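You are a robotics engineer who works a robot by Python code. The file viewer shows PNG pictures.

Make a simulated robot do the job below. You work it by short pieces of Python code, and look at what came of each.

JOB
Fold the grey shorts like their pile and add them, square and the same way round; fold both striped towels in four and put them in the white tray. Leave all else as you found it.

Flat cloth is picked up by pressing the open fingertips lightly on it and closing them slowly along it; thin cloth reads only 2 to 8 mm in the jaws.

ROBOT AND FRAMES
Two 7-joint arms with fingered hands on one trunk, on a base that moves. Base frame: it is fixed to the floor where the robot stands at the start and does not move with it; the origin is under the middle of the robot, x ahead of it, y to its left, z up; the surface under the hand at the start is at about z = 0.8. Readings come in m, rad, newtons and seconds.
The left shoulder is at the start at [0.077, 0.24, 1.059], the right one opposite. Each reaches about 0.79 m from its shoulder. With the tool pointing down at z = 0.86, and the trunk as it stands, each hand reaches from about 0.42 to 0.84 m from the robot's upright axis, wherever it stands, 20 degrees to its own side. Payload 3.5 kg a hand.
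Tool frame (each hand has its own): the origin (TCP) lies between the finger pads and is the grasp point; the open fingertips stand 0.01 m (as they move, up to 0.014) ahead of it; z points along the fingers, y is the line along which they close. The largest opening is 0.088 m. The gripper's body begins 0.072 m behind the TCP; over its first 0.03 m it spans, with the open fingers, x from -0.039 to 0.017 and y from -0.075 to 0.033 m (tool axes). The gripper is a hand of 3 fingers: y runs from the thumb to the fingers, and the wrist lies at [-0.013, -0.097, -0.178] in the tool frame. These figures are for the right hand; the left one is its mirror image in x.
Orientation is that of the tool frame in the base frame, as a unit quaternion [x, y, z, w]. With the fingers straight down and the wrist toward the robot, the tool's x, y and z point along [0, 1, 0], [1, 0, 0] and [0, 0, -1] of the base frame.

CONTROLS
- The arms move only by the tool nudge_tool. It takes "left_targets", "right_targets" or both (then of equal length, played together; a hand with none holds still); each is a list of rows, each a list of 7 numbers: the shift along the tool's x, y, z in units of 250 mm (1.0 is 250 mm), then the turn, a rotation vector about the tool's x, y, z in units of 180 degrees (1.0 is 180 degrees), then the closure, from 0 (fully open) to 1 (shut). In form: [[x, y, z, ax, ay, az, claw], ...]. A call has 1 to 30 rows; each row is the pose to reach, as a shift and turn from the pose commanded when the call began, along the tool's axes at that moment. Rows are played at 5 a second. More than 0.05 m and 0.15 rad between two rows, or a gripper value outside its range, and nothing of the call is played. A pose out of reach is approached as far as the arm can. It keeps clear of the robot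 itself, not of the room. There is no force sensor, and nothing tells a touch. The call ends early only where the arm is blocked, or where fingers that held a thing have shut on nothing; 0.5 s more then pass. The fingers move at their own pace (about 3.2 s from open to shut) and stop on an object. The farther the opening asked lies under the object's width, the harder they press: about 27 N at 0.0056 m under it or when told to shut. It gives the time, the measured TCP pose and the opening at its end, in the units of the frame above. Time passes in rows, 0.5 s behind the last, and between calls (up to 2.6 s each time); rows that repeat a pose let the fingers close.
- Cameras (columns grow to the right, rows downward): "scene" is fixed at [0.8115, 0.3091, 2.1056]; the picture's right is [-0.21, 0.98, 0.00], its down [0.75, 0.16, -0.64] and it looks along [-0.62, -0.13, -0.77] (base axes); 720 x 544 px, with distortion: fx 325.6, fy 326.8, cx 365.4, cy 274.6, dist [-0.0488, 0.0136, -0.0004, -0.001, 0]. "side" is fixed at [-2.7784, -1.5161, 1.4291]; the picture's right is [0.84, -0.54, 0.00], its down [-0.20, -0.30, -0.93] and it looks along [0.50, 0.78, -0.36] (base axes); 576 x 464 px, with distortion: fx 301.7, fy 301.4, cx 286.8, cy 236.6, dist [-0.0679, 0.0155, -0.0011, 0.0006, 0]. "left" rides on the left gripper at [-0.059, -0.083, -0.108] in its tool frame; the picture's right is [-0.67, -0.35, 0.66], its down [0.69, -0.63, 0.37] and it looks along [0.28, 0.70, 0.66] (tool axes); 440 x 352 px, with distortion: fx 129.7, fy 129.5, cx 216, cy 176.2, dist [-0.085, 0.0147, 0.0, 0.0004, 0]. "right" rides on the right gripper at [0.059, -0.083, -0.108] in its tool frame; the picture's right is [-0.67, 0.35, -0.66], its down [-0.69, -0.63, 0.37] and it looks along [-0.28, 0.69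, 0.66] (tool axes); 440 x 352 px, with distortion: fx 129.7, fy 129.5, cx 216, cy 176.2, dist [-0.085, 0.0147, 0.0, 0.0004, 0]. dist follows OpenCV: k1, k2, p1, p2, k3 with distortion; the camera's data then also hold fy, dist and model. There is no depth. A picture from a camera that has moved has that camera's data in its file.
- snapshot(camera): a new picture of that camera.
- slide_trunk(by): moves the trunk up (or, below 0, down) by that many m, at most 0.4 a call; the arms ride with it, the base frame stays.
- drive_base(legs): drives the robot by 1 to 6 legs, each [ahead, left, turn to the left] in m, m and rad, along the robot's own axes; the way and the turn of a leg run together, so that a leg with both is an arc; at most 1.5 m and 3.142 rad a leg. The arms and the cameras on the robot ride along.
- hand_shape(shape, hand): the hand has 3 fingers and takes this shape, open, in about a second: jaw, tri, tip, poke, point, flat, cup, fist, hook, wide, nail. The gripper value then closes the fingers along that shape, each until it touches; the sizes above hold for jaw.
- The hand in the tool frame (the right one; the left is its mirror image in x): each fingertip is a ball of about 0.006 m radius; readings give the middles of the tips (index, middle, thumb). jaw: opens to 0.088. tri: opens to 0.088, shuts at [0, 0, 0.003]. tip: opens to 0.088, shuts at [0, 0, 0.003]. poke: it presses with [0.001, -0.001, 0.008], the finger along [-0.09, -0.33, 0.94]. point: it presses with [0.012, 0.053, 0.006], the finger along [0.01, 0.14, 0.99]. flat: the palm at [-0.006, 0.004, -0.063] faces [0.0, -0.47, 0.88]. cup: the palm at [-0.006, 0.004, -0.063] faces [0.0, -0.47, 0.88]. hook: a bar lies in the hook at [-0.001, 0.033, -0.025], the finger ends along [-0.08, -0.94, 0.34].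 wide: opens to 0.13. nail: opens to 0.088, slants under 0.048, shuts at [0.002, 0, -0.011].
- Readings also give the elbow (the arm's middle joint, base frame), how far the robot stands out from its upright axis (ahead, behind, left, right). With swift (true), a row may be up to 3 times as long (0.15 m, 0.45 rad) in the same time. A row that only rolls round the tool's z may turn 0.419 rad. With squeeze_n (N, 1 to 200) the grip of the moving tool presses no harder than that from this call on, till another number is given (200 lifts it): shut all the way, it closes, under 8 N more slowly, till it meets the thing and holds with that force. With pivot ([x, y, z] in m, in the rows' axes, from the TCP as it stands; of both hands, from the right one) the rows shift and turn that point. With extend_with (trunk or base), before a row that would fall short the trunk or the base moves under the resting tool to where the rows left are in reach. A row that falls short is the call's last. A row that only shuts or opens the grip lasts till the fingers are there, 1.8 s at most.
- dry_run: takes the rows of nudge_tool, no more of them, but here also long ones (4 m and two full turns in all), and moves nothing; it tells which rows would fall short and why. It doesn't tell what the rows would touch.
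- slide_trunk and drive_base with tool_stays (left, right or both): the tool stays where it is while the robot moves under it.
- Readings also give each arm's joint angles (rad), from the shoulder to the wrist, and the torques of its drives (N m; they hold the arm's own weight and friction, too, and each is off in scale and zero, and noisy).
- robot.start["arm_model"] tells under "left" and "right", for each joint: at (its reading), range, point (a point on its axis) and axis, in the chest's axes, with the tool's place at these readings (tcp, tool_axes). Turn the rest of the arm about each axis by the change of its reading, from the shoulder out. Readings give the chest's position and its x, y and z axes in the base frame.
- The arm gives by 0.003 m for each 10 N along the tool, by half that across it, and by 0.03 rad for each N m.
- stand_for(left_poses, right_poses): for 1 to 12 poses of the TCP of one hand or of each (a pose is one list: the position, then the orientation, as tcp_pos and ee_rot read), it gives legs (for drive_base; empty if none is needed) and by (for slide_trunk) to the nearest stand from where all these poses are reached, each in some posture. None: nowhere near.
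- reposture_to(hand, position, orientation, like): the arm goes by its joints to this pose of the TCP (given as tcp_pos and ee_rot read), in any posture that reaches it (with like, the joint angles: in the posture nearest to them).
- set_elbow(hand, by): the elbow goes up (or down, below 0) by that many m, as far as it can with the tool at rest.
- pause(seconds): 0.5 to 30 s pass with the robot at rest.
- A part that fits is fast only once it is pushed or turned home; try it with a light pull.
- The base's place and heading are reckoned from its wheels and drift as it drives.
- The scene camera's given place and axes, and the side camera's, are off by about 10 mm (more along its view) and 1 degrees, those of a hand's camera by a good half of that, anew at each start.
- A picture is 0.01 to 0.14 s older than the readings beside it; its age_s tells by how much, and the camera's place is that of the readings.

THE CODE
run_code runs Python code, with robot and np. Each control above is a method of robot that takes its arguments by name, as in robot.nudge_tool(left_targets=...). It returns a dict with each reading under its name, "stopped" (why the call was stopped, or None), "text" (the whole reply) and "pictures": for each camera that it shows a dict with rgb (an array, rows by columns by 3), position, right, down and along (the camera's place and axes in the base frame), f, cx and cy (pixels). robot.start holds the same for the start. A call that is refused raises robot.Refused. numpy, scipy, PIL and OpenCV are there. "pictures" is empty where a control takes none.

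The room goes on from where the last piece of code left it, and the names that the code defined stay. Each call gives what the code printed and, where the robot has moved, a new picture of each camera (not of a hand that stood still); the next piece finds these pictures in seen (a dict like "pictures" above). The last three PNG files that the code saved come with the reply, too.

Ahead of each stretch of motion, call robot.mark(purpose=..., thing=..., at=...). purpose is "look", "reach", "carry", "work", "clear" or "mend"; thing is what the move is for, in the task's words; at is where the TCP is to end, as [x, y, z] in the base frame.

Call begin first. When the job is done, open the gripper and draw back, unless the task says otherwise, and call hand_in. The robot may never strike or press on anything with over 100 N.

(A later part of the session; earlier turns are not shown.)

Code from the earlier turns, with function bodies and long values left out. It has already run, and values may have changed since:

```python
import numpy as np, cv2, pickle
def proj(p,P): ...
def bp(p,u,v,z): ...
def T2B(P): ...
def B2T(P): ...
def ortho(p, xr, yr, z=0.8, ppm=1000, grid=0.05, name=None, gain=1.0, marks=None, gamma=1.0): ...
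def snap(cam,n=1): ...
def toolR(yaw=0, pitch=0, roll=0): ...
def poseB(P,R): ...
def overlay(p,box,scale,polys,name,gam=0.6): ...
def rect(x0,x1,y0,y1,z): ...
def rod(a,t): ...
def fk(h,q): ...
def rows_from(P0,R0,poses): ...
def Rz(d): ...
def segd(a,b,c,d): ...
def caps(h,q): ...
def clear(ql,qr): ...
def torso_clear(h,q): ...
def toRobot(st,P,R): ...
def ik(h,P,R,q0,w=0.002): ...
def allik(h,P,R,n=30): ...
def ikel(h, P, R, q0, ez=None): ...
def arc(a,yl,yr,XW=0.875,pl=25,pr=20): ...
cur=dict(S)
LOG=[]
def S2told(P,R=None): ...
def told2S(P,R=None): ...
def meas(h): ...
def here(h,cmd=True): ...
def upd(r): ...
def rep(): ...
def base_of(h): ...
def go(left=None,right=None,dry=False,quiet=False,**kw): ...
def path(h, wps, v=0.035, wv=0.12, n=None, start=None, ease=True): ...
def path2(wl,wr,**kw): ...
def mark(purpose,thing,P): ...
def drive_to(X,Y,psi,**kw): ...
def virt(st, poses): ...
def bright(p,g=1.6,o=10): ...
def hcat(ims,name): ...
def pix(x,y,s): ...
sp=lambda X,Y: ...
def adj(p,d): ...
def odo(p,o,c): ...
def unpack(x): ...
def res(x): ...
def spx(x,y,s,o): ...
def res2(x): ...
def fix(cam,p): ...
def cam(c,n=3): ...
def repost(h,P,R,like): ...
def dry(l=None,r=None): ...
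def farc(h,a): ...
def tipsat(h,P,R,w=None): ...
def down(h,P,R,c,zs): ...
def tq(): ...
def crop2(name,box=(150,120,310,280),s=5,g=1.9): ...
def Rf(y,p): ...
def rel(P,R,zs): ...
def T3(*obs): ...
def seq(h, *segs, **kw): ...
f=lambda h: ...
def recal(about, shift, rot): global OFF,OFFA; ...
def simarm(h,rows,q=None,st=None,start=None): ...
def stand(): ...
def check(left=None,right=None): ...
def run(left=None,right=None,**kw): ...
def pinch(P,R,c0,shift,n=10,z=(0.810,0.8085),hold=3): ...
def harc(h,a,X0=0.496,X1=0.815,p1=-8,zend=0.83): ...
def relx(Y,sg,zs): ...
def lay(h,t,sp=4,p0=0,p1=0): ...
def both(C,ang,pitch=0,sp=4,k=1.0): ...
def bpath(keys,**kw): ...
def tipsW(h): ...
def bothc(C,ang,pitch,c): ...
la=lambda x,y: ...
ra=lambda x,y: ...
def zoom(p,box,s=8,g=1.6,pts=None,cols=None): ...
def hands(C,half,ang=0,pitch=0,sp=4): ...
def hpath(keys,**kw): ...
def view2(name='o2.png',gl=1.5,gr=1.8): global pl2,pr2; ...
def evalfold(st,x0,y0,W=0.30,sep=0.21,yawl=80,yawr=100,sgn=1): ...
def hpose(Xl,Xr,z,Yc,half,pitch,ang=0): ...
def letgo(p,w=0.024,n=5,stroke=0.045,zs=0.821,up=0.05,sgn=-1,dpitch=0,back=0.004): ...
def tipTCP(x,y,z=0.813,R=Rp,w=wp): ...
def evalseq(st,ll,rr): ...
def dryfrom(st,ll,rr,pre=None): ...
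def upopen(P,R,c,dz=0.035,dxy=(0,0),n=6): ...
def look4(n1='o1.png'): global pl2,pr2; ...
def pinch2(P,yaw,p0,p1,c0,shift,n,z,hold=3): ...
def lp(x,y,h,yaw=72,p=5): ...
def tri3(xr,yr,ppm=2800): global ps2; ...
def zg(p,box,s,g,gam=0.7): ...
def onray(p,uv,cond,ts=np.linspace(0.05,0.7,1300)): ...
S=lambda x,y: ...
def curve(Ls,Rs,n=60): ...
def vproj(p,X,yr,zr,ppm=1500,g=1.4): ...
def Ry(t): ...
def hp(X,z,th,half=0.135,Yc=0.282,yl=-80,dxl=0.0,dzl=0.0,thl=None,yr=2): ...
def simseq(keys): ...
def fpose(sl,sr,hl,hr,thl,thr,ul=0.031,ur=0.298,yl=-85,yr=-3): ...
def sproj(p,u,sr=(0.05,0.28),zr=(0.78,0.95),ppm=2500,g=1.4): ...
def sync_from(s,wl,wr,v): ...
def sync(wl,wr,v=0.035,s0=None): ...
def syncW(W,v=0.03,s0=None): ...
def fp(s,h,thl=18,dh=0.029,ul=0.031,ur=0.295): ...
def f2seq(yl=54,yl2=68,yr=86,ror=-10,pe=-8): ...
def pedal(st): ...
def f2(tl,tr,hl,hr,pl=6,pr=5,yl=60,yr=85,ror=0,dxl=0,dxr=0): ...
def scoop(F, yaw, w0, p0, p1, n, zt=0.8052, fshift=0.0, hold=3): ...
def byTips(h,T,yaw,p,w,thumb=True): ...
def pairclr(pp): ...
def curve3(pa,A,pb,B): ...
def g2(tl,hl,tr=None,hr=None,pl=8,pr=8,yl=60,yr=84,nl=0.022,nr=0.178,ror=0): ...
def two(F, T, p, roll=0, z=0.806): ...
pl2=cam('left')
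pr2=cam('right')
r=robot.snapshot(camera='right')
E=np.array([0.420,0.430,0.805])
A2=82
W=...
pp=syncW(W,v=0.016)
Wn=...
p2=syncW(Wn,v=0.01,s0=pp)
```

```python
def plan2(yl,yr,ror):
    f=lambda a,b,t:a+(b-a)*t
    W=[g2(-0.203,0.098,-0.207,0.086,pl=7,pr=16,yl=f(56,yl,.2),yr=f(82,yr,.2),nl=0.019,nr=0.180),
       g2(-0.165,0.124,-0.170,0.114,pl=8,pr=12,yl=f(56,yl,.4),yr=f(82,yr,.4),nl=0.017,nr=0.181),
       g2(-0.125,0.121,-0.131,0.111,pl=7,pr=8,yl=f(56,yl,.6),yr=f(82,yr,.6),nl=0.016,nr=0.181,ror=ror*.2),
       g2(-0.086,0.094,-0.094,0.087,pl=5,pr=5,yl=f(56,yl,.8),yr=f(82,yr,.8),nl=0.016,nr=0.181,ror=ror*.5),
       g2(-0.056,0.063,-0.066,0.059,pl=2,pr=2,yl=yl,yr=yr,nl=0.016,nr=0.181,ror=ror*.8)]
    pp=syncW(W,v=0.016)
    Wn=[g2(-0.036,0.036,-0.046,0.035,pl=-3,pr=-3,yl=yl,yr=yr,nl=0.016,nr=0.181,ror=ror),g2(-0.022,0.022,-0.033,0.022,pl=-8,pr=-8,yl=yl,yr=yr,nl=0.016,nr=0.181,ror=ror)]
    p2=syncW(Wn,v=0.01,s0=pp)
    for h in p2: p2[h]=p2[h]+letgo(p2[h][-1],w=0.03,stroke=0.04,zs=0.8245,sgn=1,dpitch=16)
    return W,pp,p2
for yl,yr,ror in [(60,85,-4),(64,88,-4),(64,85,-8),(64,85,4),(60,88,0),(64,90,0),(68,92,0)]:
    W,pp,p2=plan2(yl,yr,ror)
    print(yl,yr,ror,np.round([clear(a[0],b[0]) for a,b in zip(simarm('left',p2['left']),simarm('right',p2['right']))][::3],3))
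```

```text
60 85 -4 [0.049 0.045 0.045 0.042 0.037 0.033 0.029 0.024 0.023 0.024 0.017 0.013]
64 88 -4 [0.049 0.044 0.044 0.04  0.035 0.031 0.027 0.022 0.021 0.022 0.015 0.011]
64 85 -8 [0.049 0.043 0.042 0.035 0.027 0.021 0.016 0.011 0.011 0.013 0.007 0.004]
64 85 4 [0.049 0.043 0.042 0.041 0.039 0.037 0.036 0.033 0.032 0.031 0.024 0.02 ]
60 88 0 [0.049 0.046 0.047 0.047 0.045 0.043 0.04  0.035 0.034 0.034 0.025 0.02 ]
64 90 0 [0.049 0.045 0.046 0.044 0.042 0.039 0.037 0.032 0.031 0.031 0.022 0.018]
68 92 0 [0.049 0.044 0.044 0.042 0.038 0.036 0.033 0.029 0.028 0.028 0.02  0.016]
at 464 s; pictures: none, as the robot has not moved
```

```python
W,pp,p2=plan2(61,86,2)
print(pairclr(p2))
if check(p2['left'],p2['right']):
    mark('work','teal towel, second fold',W[-1][1][0])
    go(pp['left'],pp['right'])
    view2()
    ps=cam('scene');ortho(ps,(0.34,0.70),(0.15,0.55),z=0.81,ppm=2400,gain=1.3,grid=0.02,name='o.png')
```

```text
0.02041110904382759
every row is in reach | left n35 elbow z>=1.03 Y 0.31..0.36 j4<=1.65 err 0.000 | right n35 elbow z>=1.05 Y -0.23..0.05 j4<=2.13 err 0.000
t 467.8 stopped None stand [ 1.4000e-02 -9.0000e-02  5.3727e+01] chest z 1.0668
left [0.4288 0.3731 0.8684] w 0.0022 cmd-meas [-0.7 -0.8 -0.4] rot 0.008 yaw 61 z [ 0.02  0.03 -1.  ] q [ 1.76  0.37 -1.32  1.32  1.38 -1.72  2.03] elbow [0.08 0.36 1.06]
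right [0.5893 0.3413 0.8646] w 0.0 cmd-meas [ 0.7 -1.8 -0.6] rot 0.004 yaw 86 z [-0.02  0.04 -1.  ] q [ 1.88  1.05 -1.87  1.3   2.19 -0.6   0.06] elbow [ 0.54 -0.03  1.14]
at 468 s; pictures: scene, right, left, side, o2.png, o.png
```

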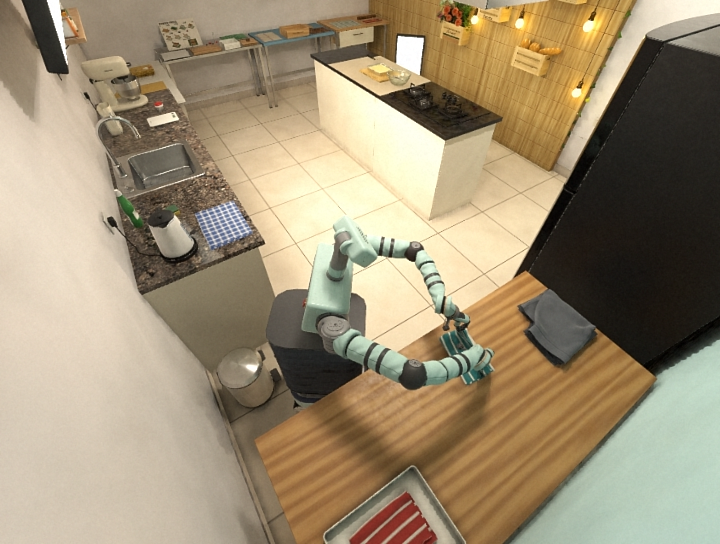

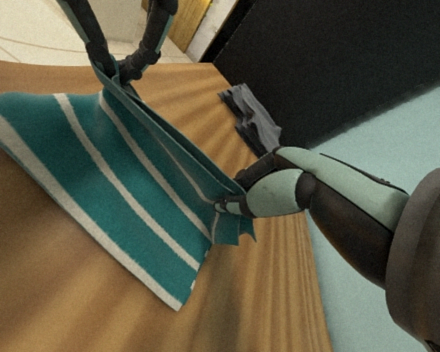

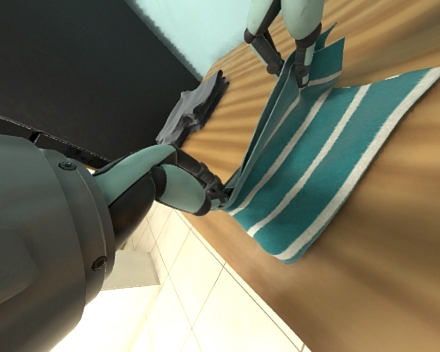

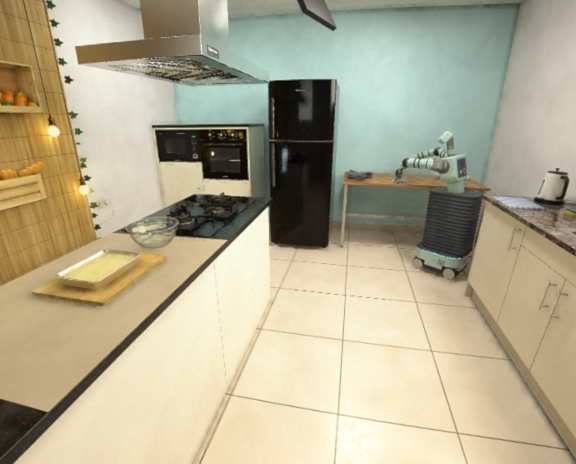

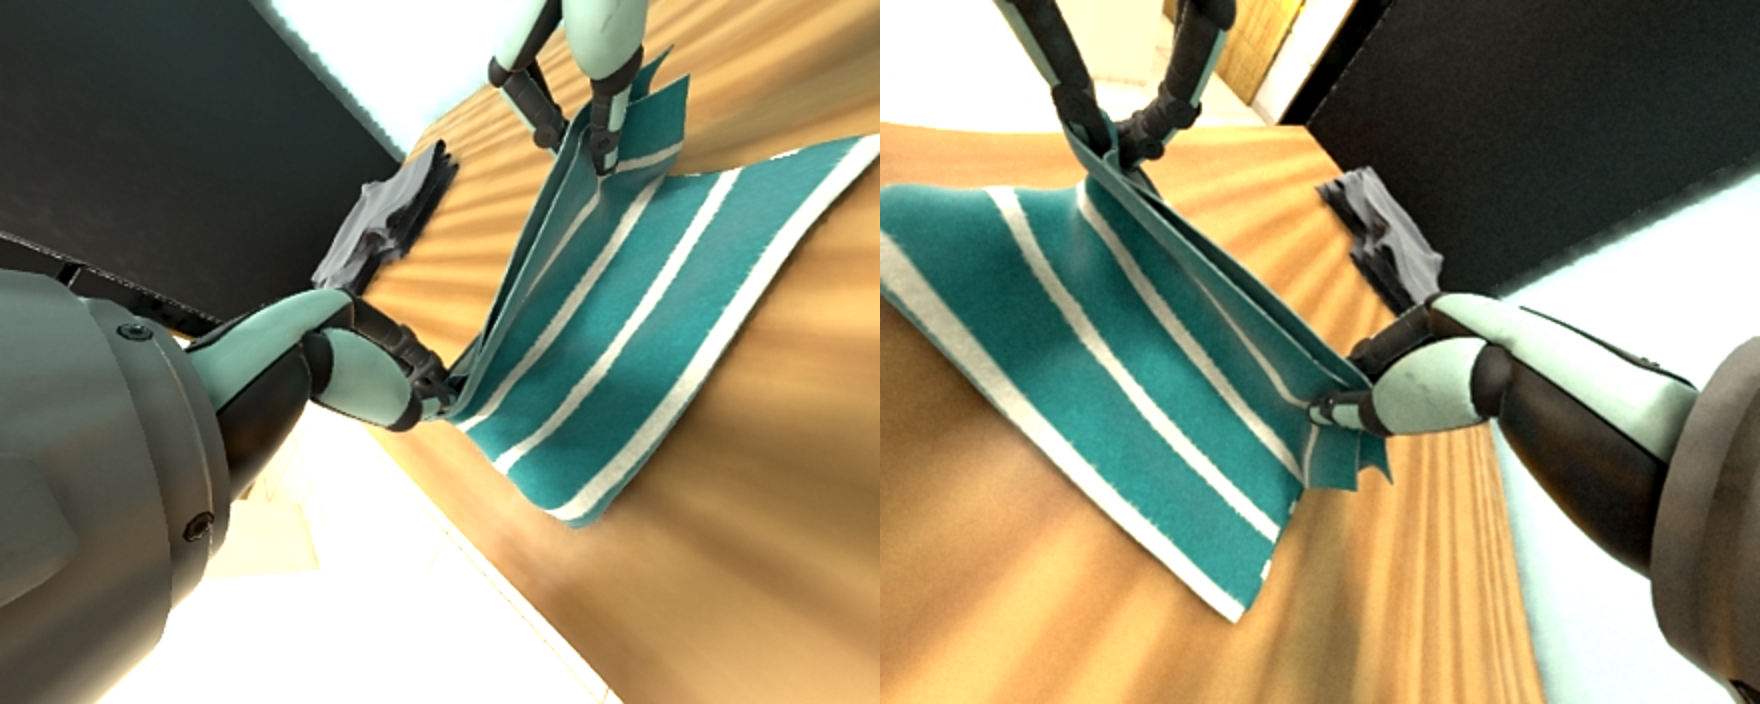

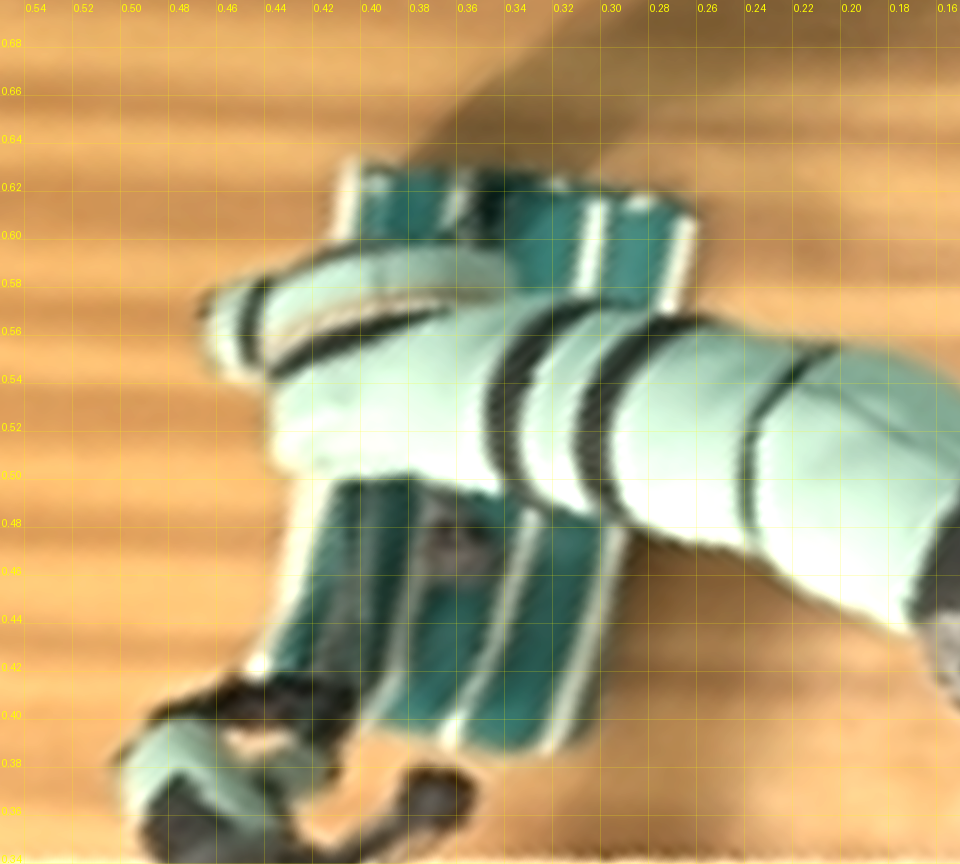

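```python
def tn(P):
    d=np.array([np.cos(np.deg2rad(A2)),np.sin(np.deg2rad(A2)),0]);n=np.array([d[1],-d[0],0]);P=np.asarray(P,float)-E
    return np.round([P@d,P@n,P[2]],3)
def c3(A,B):
    B=np.array(B,float);t=np.linspace(0,len(B)-1,400);Bs=np.c_[np.interp(t,range(len(B)),B[:,0]),np.interp(t,range(len(B)),B[:,1])]
    for a in A:
        c=B2T(pl2['position']);d=B2T(bp(pl2,*a,0.5))-c;d/=np.linalg.norm(d);X=c+np.linspace(0.05,0.35,1200)[:,None]*d
        uv=proj(pr2,T2B(X));D=np.linalg.norm(uv[:,None]-Bs[None],axis=2);i,j=np.unravel_index(D.argmin(),D.shape)
        print('  ',tn(X[i]),round(D[i,j],2))
Lp=lambda L:[(x/2-.25,y/2-.25) for x,y in L];Rp_=lambda L:[((x-880)/2-.25,y/2-.25) for x,y in L]
print('s4');c3(Lp([(565,514),(620,462),(690,378),(760,262),(830,190),(868,148)]),Rp_([(880,255),(940,325),(1020,412),(1130,520),(1200,585),(1240,617)]))
print('s3');c3(Lp([(503,468),(560,415),(630,332),(690,240),(732,172)]),Rp_([(995,188),(1030,250),(1100,350),(1180,445),(1240,502),(1278,537)]))
print('s2');c3(Lp([(465,426),(520,360),(590,272),(640,205)]),Rp_([(1082,190),(1110,245),(1170,320),(1240,405),(1300,470)]))
print('top corner',tn(T3((pl2,(673/2,45/2)),(pr2,((1392-880)/2,484/2)))[0]),'bottom corner',tn(T3((pl2,(690/2,74/2)),(pr2,((1357-880)/2,489/2)))[0]))
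print('tcp',tn(here('left',False)[0]),tn(here('right',False)[0]))
for P in [(0.631,0.408,0.805),(0.415,0.447,0.805),(0.608,0.26,0.805),(0.39,0.305,0.805)]: print('scene',tn(np.array(P)+[0.006,-0.015,0]))
```

```text
s4
   [-0.121 -0.005  0.   ] 12.33
   [-0.135  0.035  0.034] 0.06
   [-0.142  0.078  0.038] 0.09
   [-0.146  0.117  0.058] 0.05
   [-0.15   0.171  0.031] 0.03
   [-0.152  0.181  0.036] 0.04
s3
   [-0.089 -0.002  0.025] 0.62
   [-0.099  0.04   0.022] 0.04
   [-0.105  0.102  0.008] 0.06
   [-0.118  0.144  0.035] 0.01
   [-0.121  0.183  0.037] 0.03
s2
   [-0.051  0.003  0.026] 2.91
   [-0.088  0.052  0.066] 0.1
   [-0.094  0.104  0.061] 0.04
   [-0.073  0.195  0.008] 0.02
top corner [-0.087  0.218  0.081] bottom corner [-0.098  0.204  0.073]
tcp [-0.055  0.017  0.063] [-0.064  0.18   0.06 ]
scene [-0.006  0.22   0.   ]
scene [0.002 0.001 0.   ]
scene [-0.156  0.218  0.   ]
scene [-0.142 -0.004  0.   ]
at 468 s; pictures: none, as the robot has not moved
```

```python
W=[g2(-0.070,0.082,-0.069,0.066,pl=4,pr=3,yl=61,yr=86,nl=0.016,nr=0.181,ror=1.6),
   g2(-0.095,0.090,-0.076,0.068,pl=5,pr=3,yl=61,yr=86,nl=0.016,nr=0.180,ror=1.6)]
pp=syncW(W,v=0.010);print(pairclr(pp),len(pp['left']))
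mark('work','teal towel, second fold',W[-1][0][0])
run(pp['left'],pp['right'])
view2()
ps=cam('scene');ortho(ps,(0.34,0.70),(0.15,0.55),z=0.81,ppm=2400,gain=1.3,grid=0.02,name='o.png')
```

```text
0.04178754080177124 6
every row is in reach | left n6 elbow z>=1.06 Y 0.36..0.37 j4<=1.46 err 0.000 | right n6 elbow z>=1.13 Y -0.04..-0.03 j4<=1.38 err 0.000
t 469.4 stopped None stand [ 1.4000e-02 -9.0000e-02  5.3727e+01] chest z 1.0668
left [0.4234 0.3344 0.8953] w 0.0022 cmd-meas [-0.7 -0.7 -0.3] rot 0.006 yaw 61 z [ 0.05  0.07 -1.  ] q [ 1.82  0.37 -1.33  1.45  1.45 -1.87  2.21] elbow [0.09 0.36 1.08]
right [0.587  0.3308 0.8739] w 0.0 cmd-meas [ 0.6 -1.1 -0.9] rot 0.002 yaw 86 z [-0.02  0.05 -1.  ] q [ 1.9   1.1  -1.87  1.36  2.17 -0.58  0.08] elbow [ 0.54 -0.05  1.14]
at 469 s; pictures: scene, right, left, side, o2.png, o.png
```

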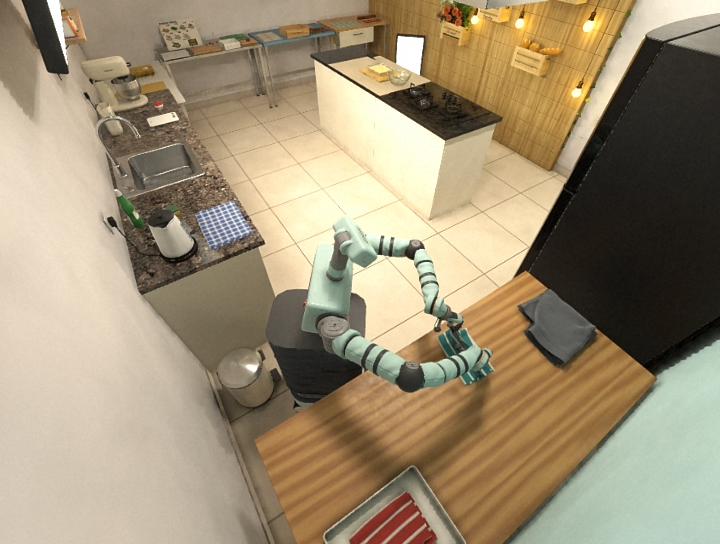

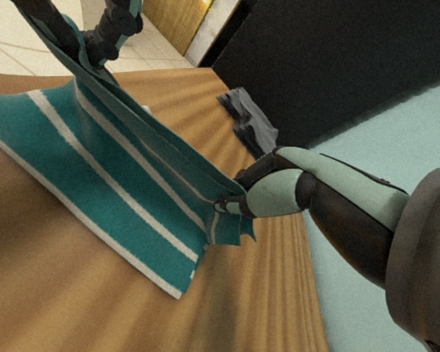

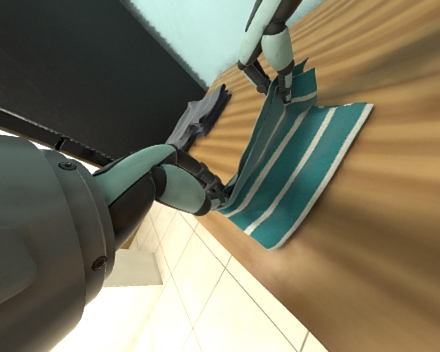

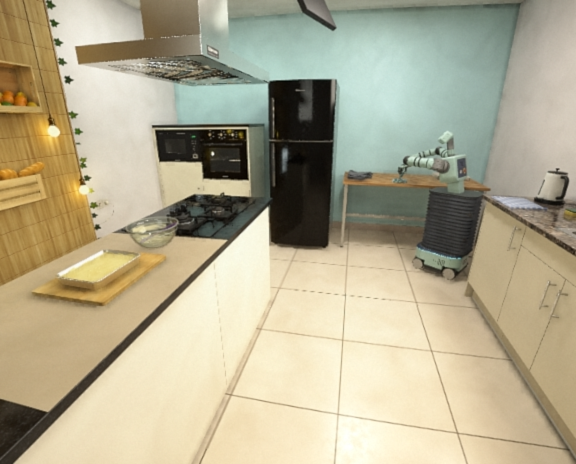

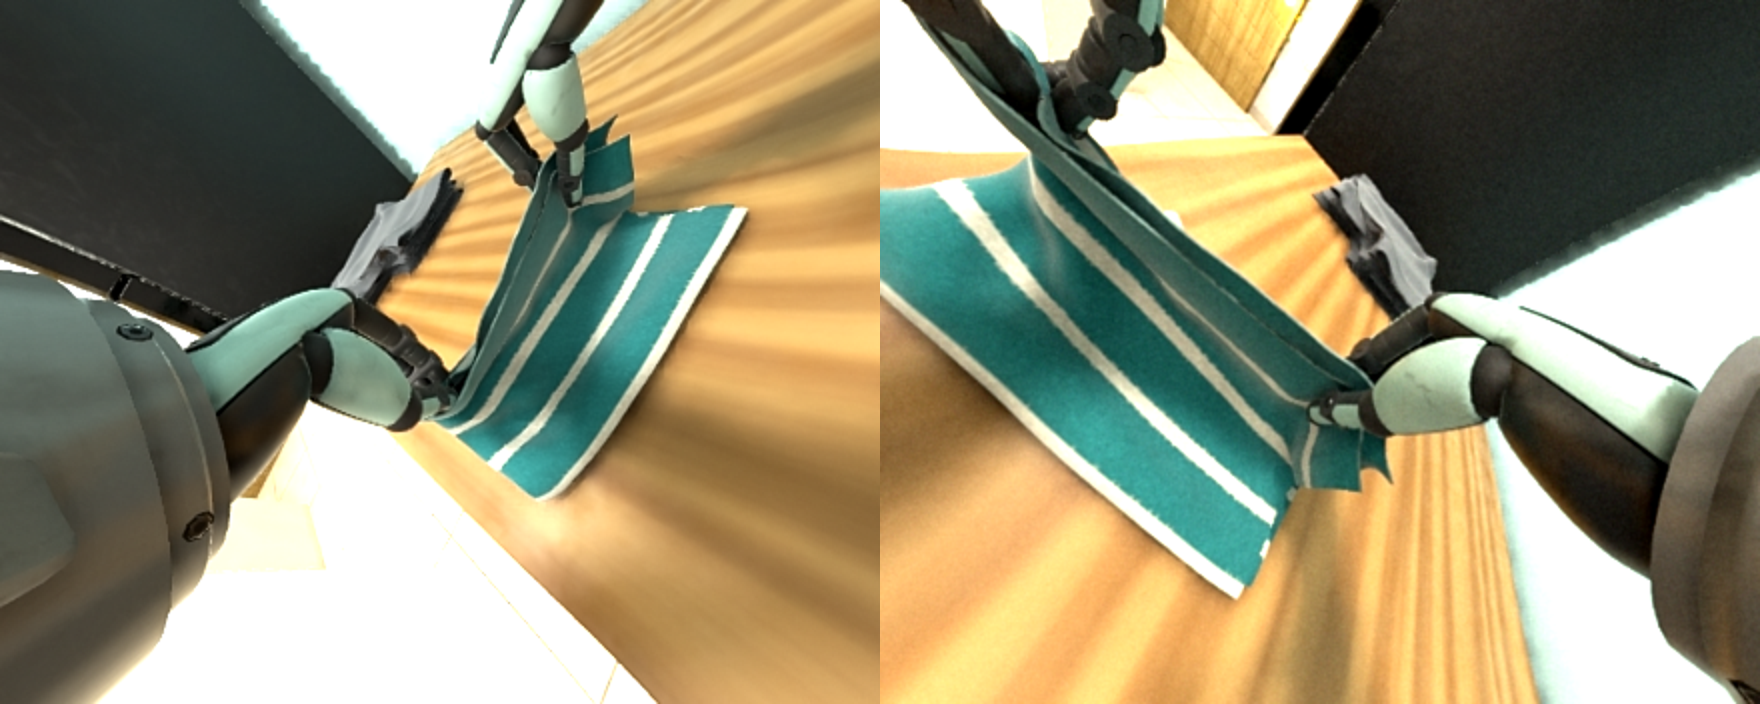

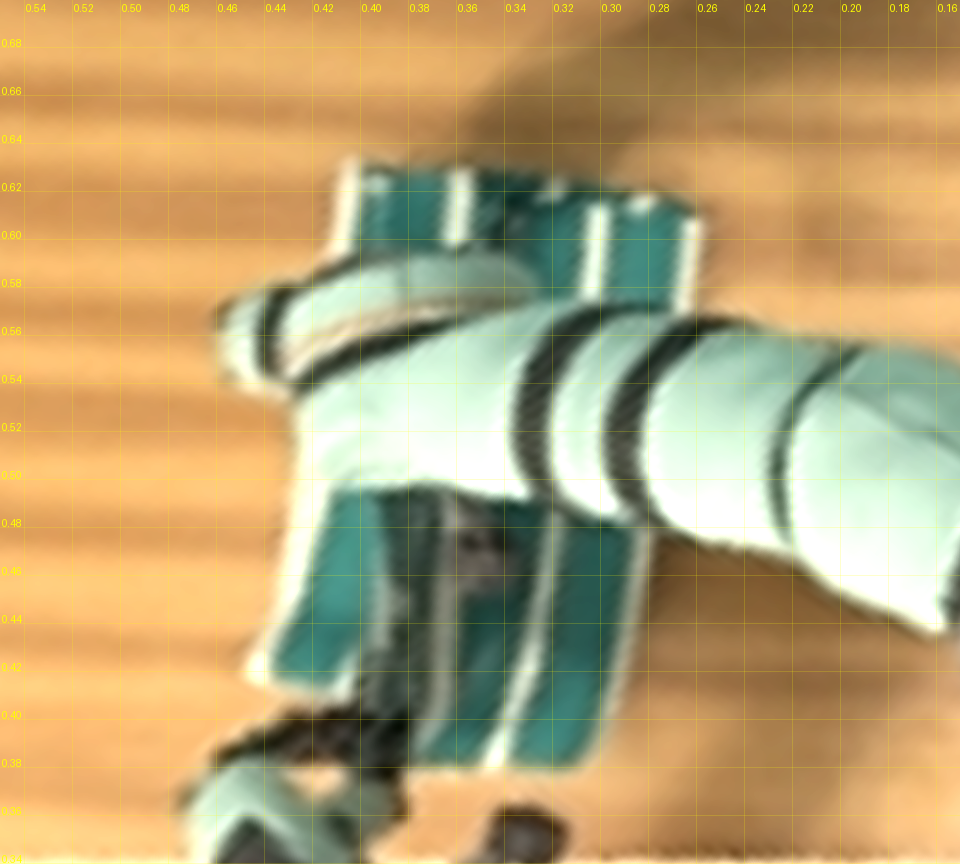

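```python
W=[g2(-0.074,0.068,-0.063,0.054,pl=0,pr=0,yl=62,yr=86,nl=0.016,nr=0.181,ror=2),
   g2(-0.051,0.045,-0.048,0.038,pl=-6,pr=-5,yl=62,yr=86,nl=0.017,nr=0.181,ror=2),
   g2(-0.027,0.026,-0.033,0.024,pl=-10,pr=-9,yl=62,yr=86,nl=0.018,nr=0.181,ror=2)]
pp=syncW(W,v=0.011);print(pairclr(pp),len(pp['left']))
mark('work','teal towel, second fold',W[-1][1][0])
run(pp['left'],pp['right'])
view2()
ps=cam('scene');ortho(ps,(0.34,0.70),(0.15,0.55),z=0.815,ppm=2400,gain=1.3,grid=0.02,name='o.png')
```

```text
0.028723783109572895 10
every row is in reach | left n10 elbow z>=1.04 Y 0.35..0.36 j4<=1.44 err 0.000 | right n10 elbow z>=1.09 Y -0.04..0.04 j4<=1.35 err 0.000
t 471.9 stopped None stand [ 1.4000e-02 -9.0000e-02  5.3727e+01] chest z 1.0665
left [0.4347 0.4007 0.8311] w 0.0005 cmd-meas [-0.6  0.1 -0.1] rot 0.005 yaw 62 z [-0.08 -0.15 -0.98] q [ 1.71  0.27 -1.24  0.96  1.49 -1.62  1.71] elbow [0.1  0.34 1.04]
right [0.5945 0.3735 0.8291] w 0.0 cmd-meas [ 0.1 -1.4 -0.1] rot 0.003 yaw 86 z [-0.05 -0.15 -0.99] q [ 1.79  0.76 -1.79  0.82  2.42 -0.95 -0.03] elbow [0.5  0.04 1.09]
at 472 s; pictures: scene, right, left, side, o2.png, o.png
```

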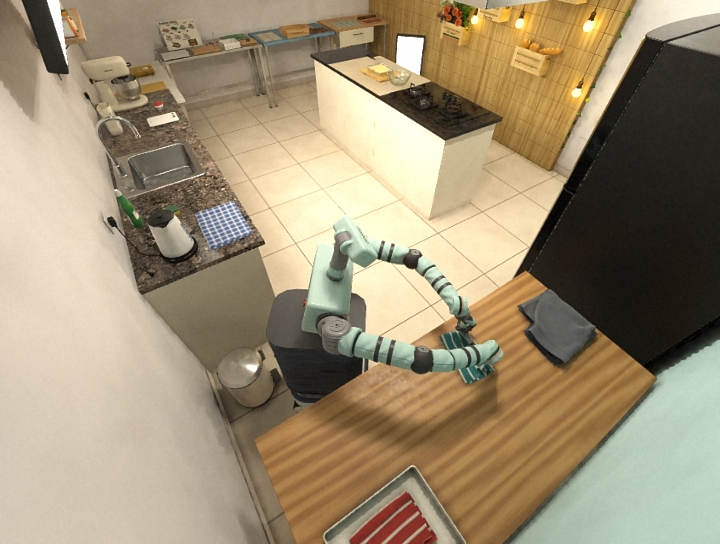

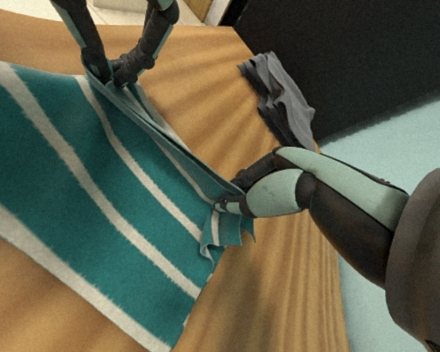

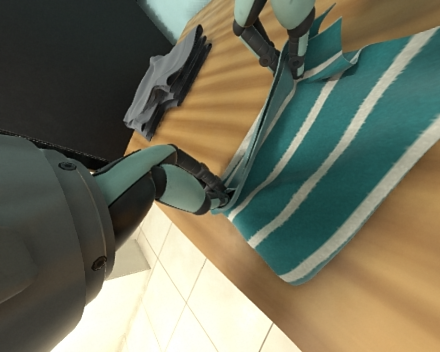

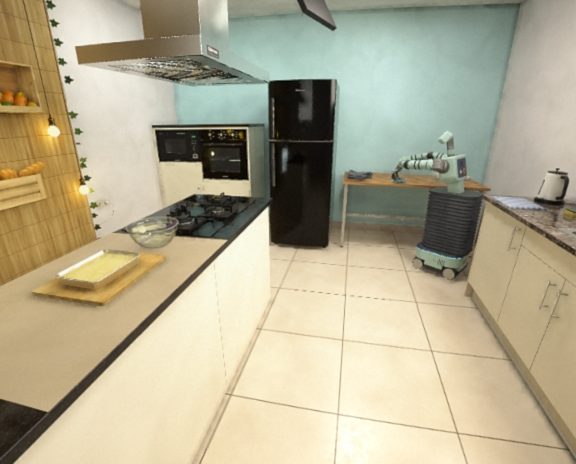

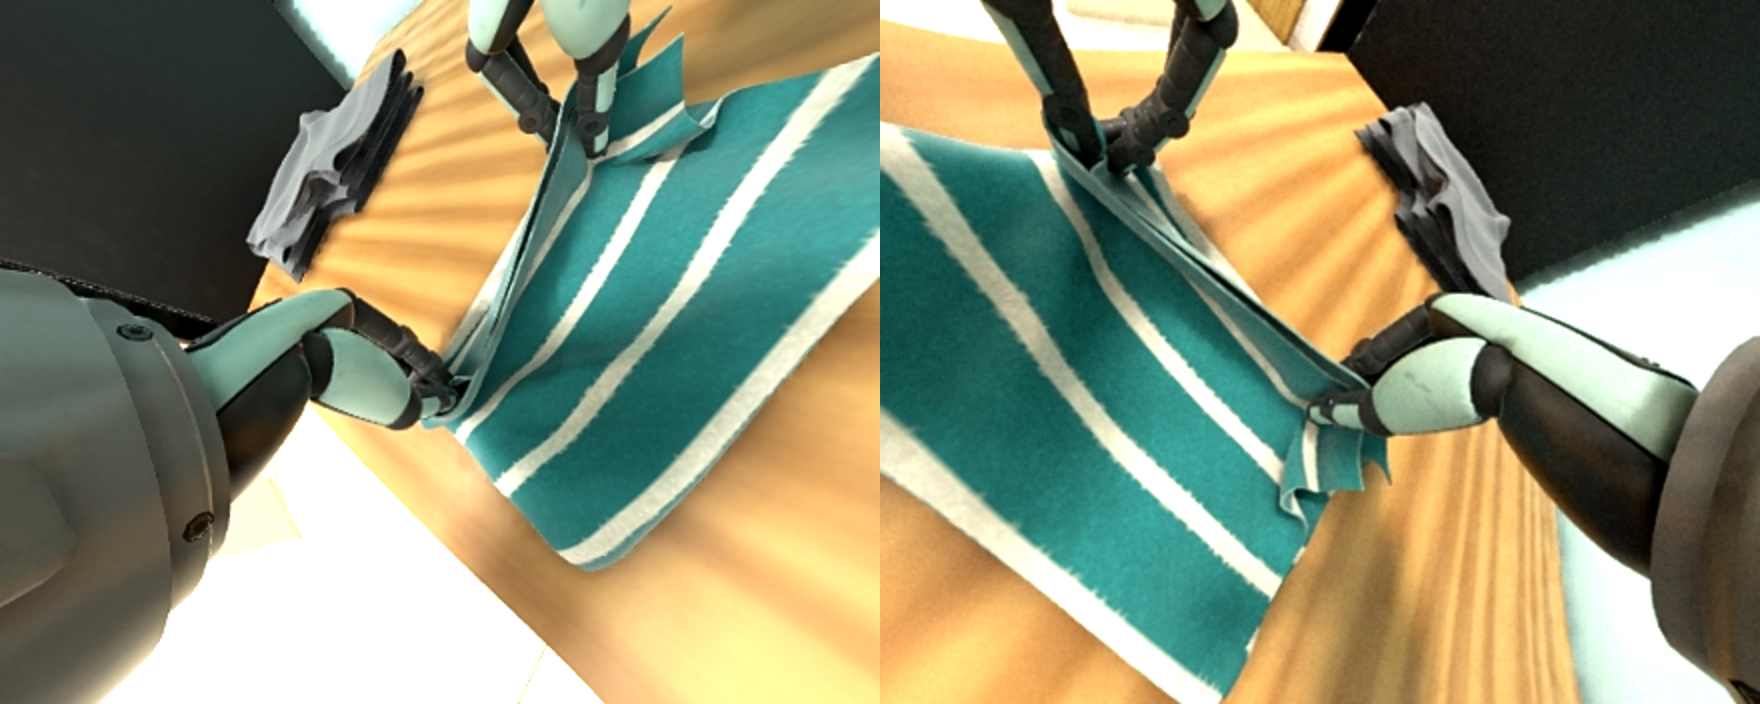

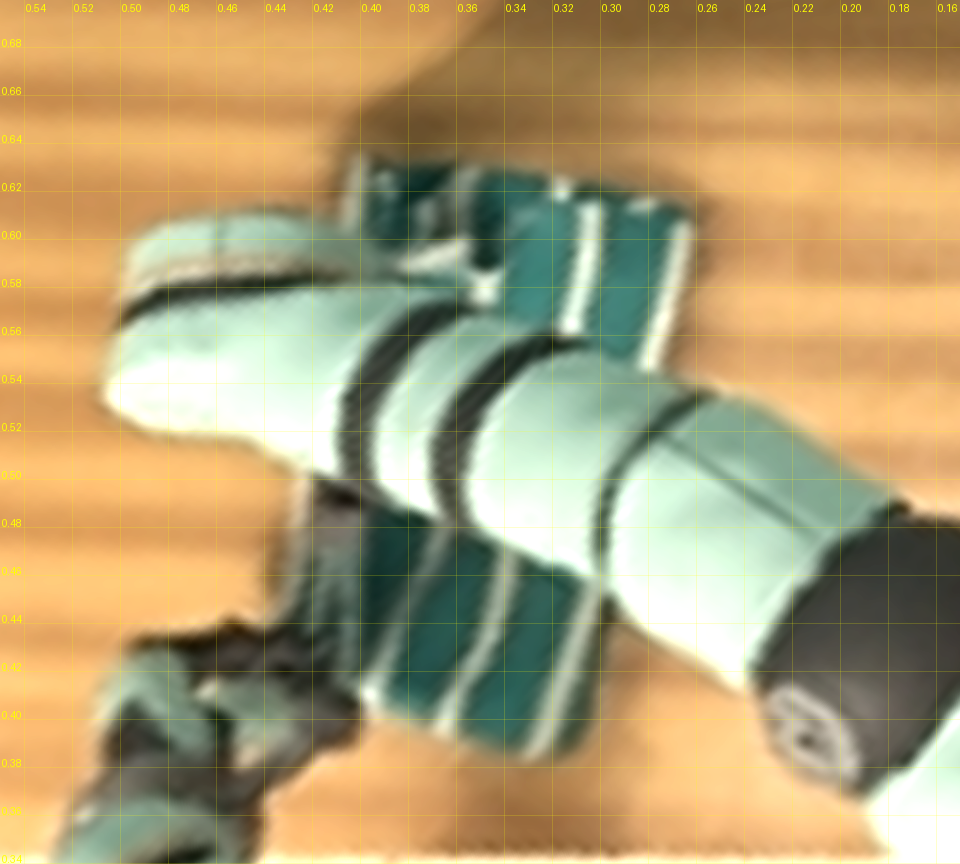

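```python
zg(pl2,(190,130,310,250),9,1.7).save('l.png')
zg(pr2,(50,20,190,150),8,2.2).save('r.png')
print('s2 near',tn(T3((pl2,(460/2,437/2)),(pr2,((1040-880)/2,153/2)))[0]),T3((pl2,(460/2,437/2)),(pr2,((1040-880)/2,153/2)))[1])
print('s3 near',tn(T3((pl2,(502/2,490/2)),(pr2,((890-880)/2,128/2)))[0]))
print('s3 far',[tn(B2T(bp(pr2,(1275-880)/2,590/2,z))) for z in (0.815,0.82)])
print('s4 far',[tn(B2T(bp(pr2,(1220-880)/2,700/2,z))) for z in (0.81,0.82)])
hcat([ortho(pl2,(0.36,0.68),(0.22,0.48),z=0.822,ppm=2400,gain=1.3,grid=0.02),ortho(pr2,(0.36,0.68),(0.22,0.48),z=0.822,ppm=2400,gain=1.8,grid=0.02)],'o.png')
```

```text
s2 near [-0.041  0.     0.009] [array([-0.1, -0. ]), array([-0.1,  0.1])]
s3 near [-0.077 -0.005  0.015]
s3 far [array([-0.111,  0.216,  0.01 ]), array([-0.11 ,  0.212,  0.015])]
s4 far [array([-0.151,  0.221,  0.005]), array([-0.147,  0.213,  0.015])]
at 472 s; pictures: l.png, r.png, o.png
```

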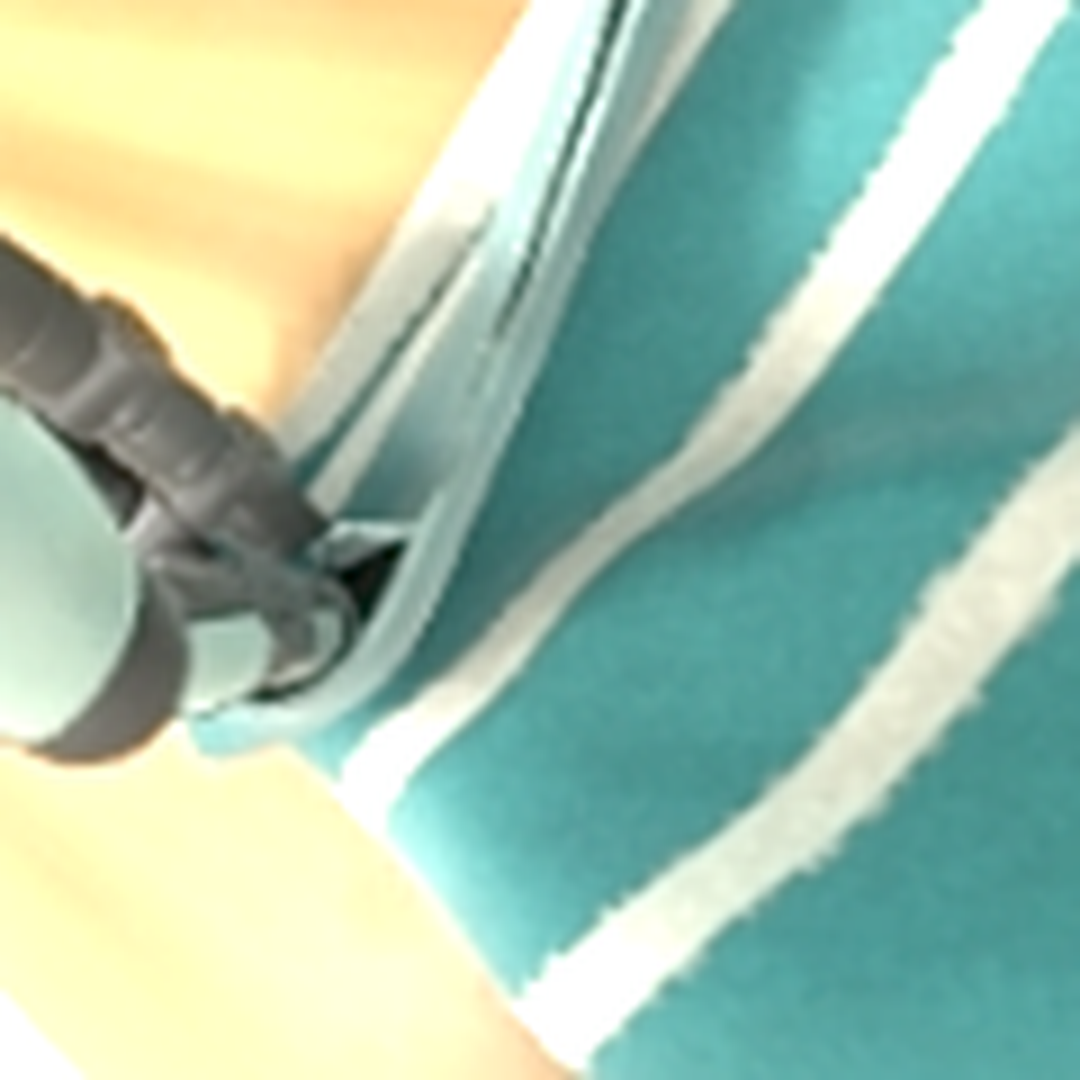

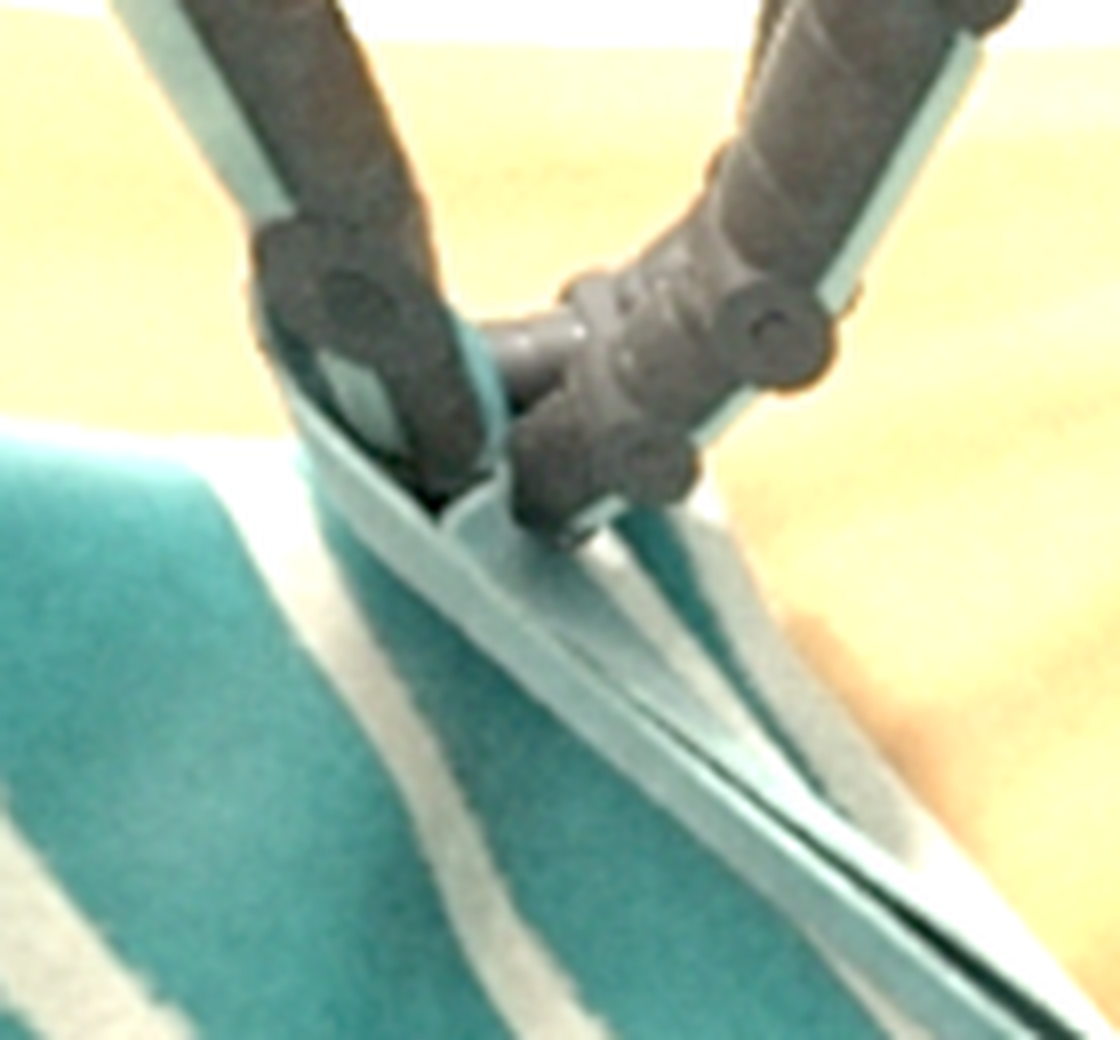

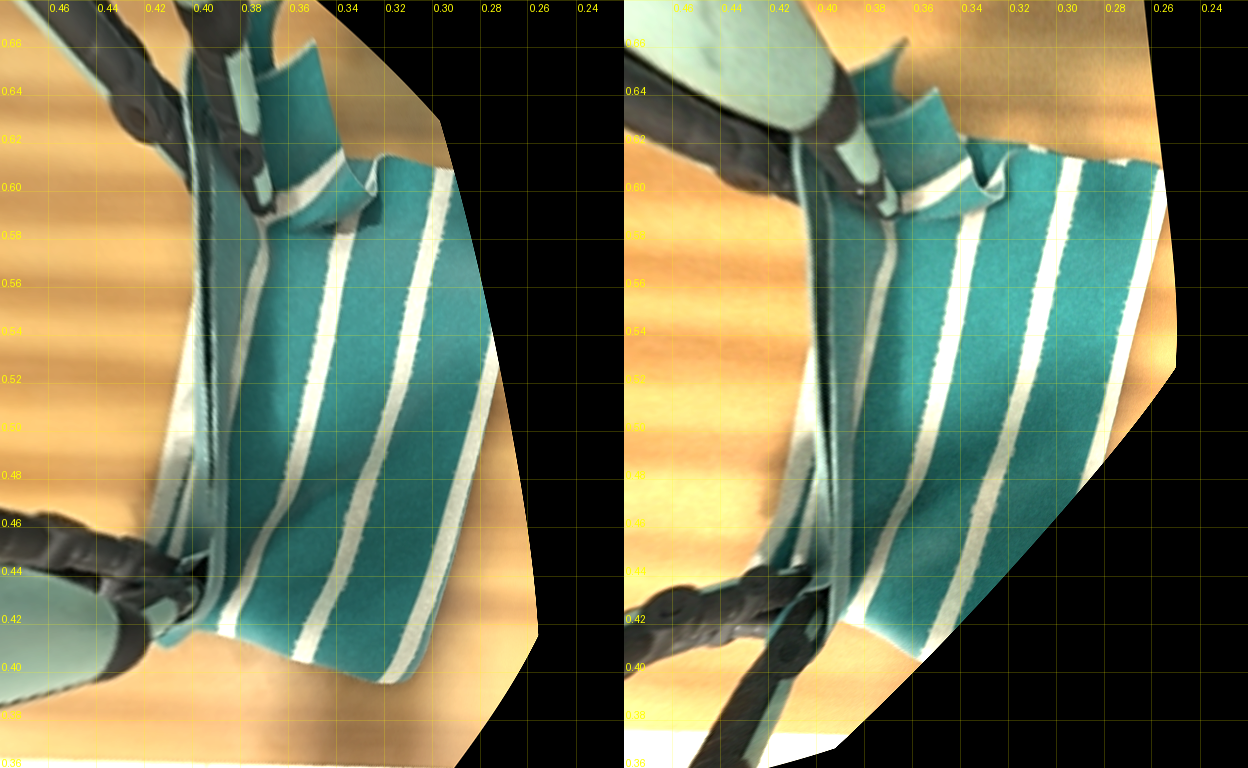

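```python
for pe,yl in [(-24,62),(-28,66),(-32,70),(-20,62)]:
    W=[g2(-0.048,0.058,-0.041,0.033,pl=-10,pr=-8,yl=62,yr=86,nl=0.020,nr=0.181,ror=2),
       g2(-0.082,0.078,-0.052,0.042,pl=(pe-10)/2,pr=-7,yl=(yl+62)/2,yr=86,nl=0.021,nr=0.181,ror=2),
       g2(-0.068,0.052,-0.043,0.032,pl=pe,pr=-9,yl=yl,yr=86,nl=0.019,nr=0.181,ror=2),
       g2(-0.047,0.029,-0.036,0.024,pl=pe,pr=-11,yl=yl,yr=86,nl=0.017,nr=0.181,ror=2)]
    pp=syncW(W,v=0.012);print(pe,yl,pairclr(pp),len(pp['left']));check(pp['left'],pp['right'])
    print(np.round(simarm('left',pp['left'])[-1][0],2))
```

```text
-24 62 0.020037494440192802 14
every row is in reach | left n14 elbow z>=1.04 Y 0.32..0.35 j4<=1.07 err 0.000 | right n14 elbow z>=1.09 Y 0.01..0.05 j4<=1.04 err 0.000
[ 1.75  0.18 -1.16  0.71  1.75 -1.75  1.56]
-28 66 0.0163037490670717 14
every row is in reach | left n14 elbow z>=1.04 Y 0.31..0.35 j4<=1.06 err 0.000 | right n14 elbow z>=1.09 Y 0.01..0.05 j4<=1.04 err 0.000
[ 1.78  0.12 -1.14  0.54  1.81 -1.78  1.54]
-32 70 0.01634175961885563 14
left hand would fall short: row 13, 14 (row 13: the arm is stretched; short by 0.007 m and 0.0 rad | left n14 elbow z>=1.04 Y 0.27..0.35 j4<=1.06 err 0.001 | right n14 elbow z>=1.09 Y 0.01..0.05 j4<=1.04 err 0.000
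[ 1.84 -0.01 -1.12  0.21  1.87 -1.77  1.43]
-20 62 0.022826283420083207 14
every row is in reach | left n14 elbow z>=1.04 Y 0.34..0.35 j4<=1.10 err 0.000 | right n14 elbow z>=1.09 Y 0.01..0.05 j4<=1.04 err 0.000
[ 1.74  0.23 -1.19  0.84  1.68 -1.72  1.64]
at 472 s; pictures: scene, side
```

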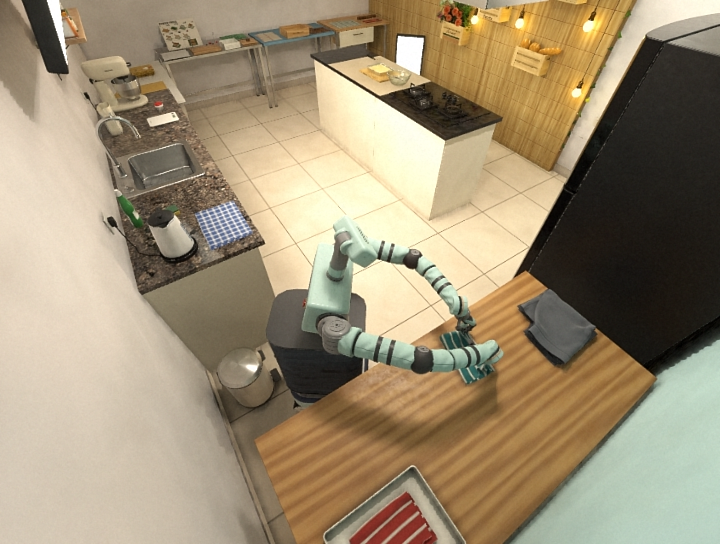

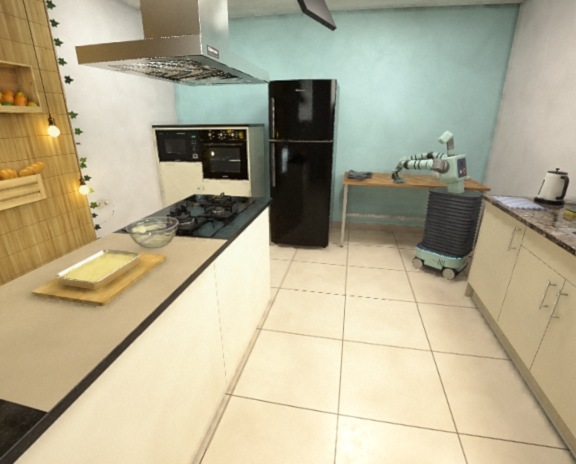

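```python
pe,yl=-25,63
W=[g2(-0.048,0.058,-0.041,0.033,pl=-10,pr=-8,yl=62,yr=86,nl=0.020,nr=0.181,ror=2),
   g2(-0.085,0.078,-0.052,0.042,pl=(pe-10)/2,pr=-7,yl=(yl+62)/2,yr=86,nl=0.021,nr=0.181,ror=2),
   g2(-0.070,0.052,-0.043,0.032,pl=pe,pr=-9,yl=yl,yr=86,nl=0.019,nr=0.181,ror=2),
   g2(-0.049,0.029,-0.036,0.024,pl=pe,pr=-11,yl=yl,yr=86,nl=0.017,nr=0.181,ror=2)]
pp=syncW(W,v=0.012)
mark('mend','teal towel, near corner of the second fold',W[-1][0][0])
run(pp['left'],pp['right'])
view2()
ps=cam('scene')
hcat([ortho(pl2,(0.36,0.68),(0.22,0.48),z=0.822,ppm=2200,gain=1.3,grid=0.02),ortho(pr2,(0.36,0.68),(0.22,0.48),z=0.822,ppm=2200,gain=1.8,grid=0.02),ortho(ps,(0.36,0.68),(0.22,0.48),z=0.822,ppm=2200,gain=1.3,grid=0.02)],'o.png')
```

```text
every row is in reach | left n14 elbow z>=1.04 Y 0.32..0.35 j4<=1.07 err 0.000 | right n14 elbow z>=1.09 Y 0.01..0.05 j4<=1.04 err 0.000
t 475.2 stopped None stand [ 1.4000e-02 -9.0000e-02  5.3727e+01] chest z 1.0665
left [0.4315 0.3794 0.8345] w 0.0002 cmd-meas [-1.5 -0.3 -0.5] rot 0.005 yaw 63 z [-0.19 -0.38 -0.9 ] q [ 1.76  0.14 -1.13  0.63  1.74 -1.75  1.54] elbow [0.13 0.31 1.05]
right [0.5935 0.3712 0.8285] w 0.0 cmd-meas [ 0.7 -2.1  0.5] rot 0.006 yaw 86 z [-0.05 -0.19 -0.98] q [ 1.79  0.73 -1.78  0.77  2.43 -1.02 -0.01] elbow [0.5  0.05 1.09]
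at 475 s; pictures: scene, left, side, o2.png, o.png
```

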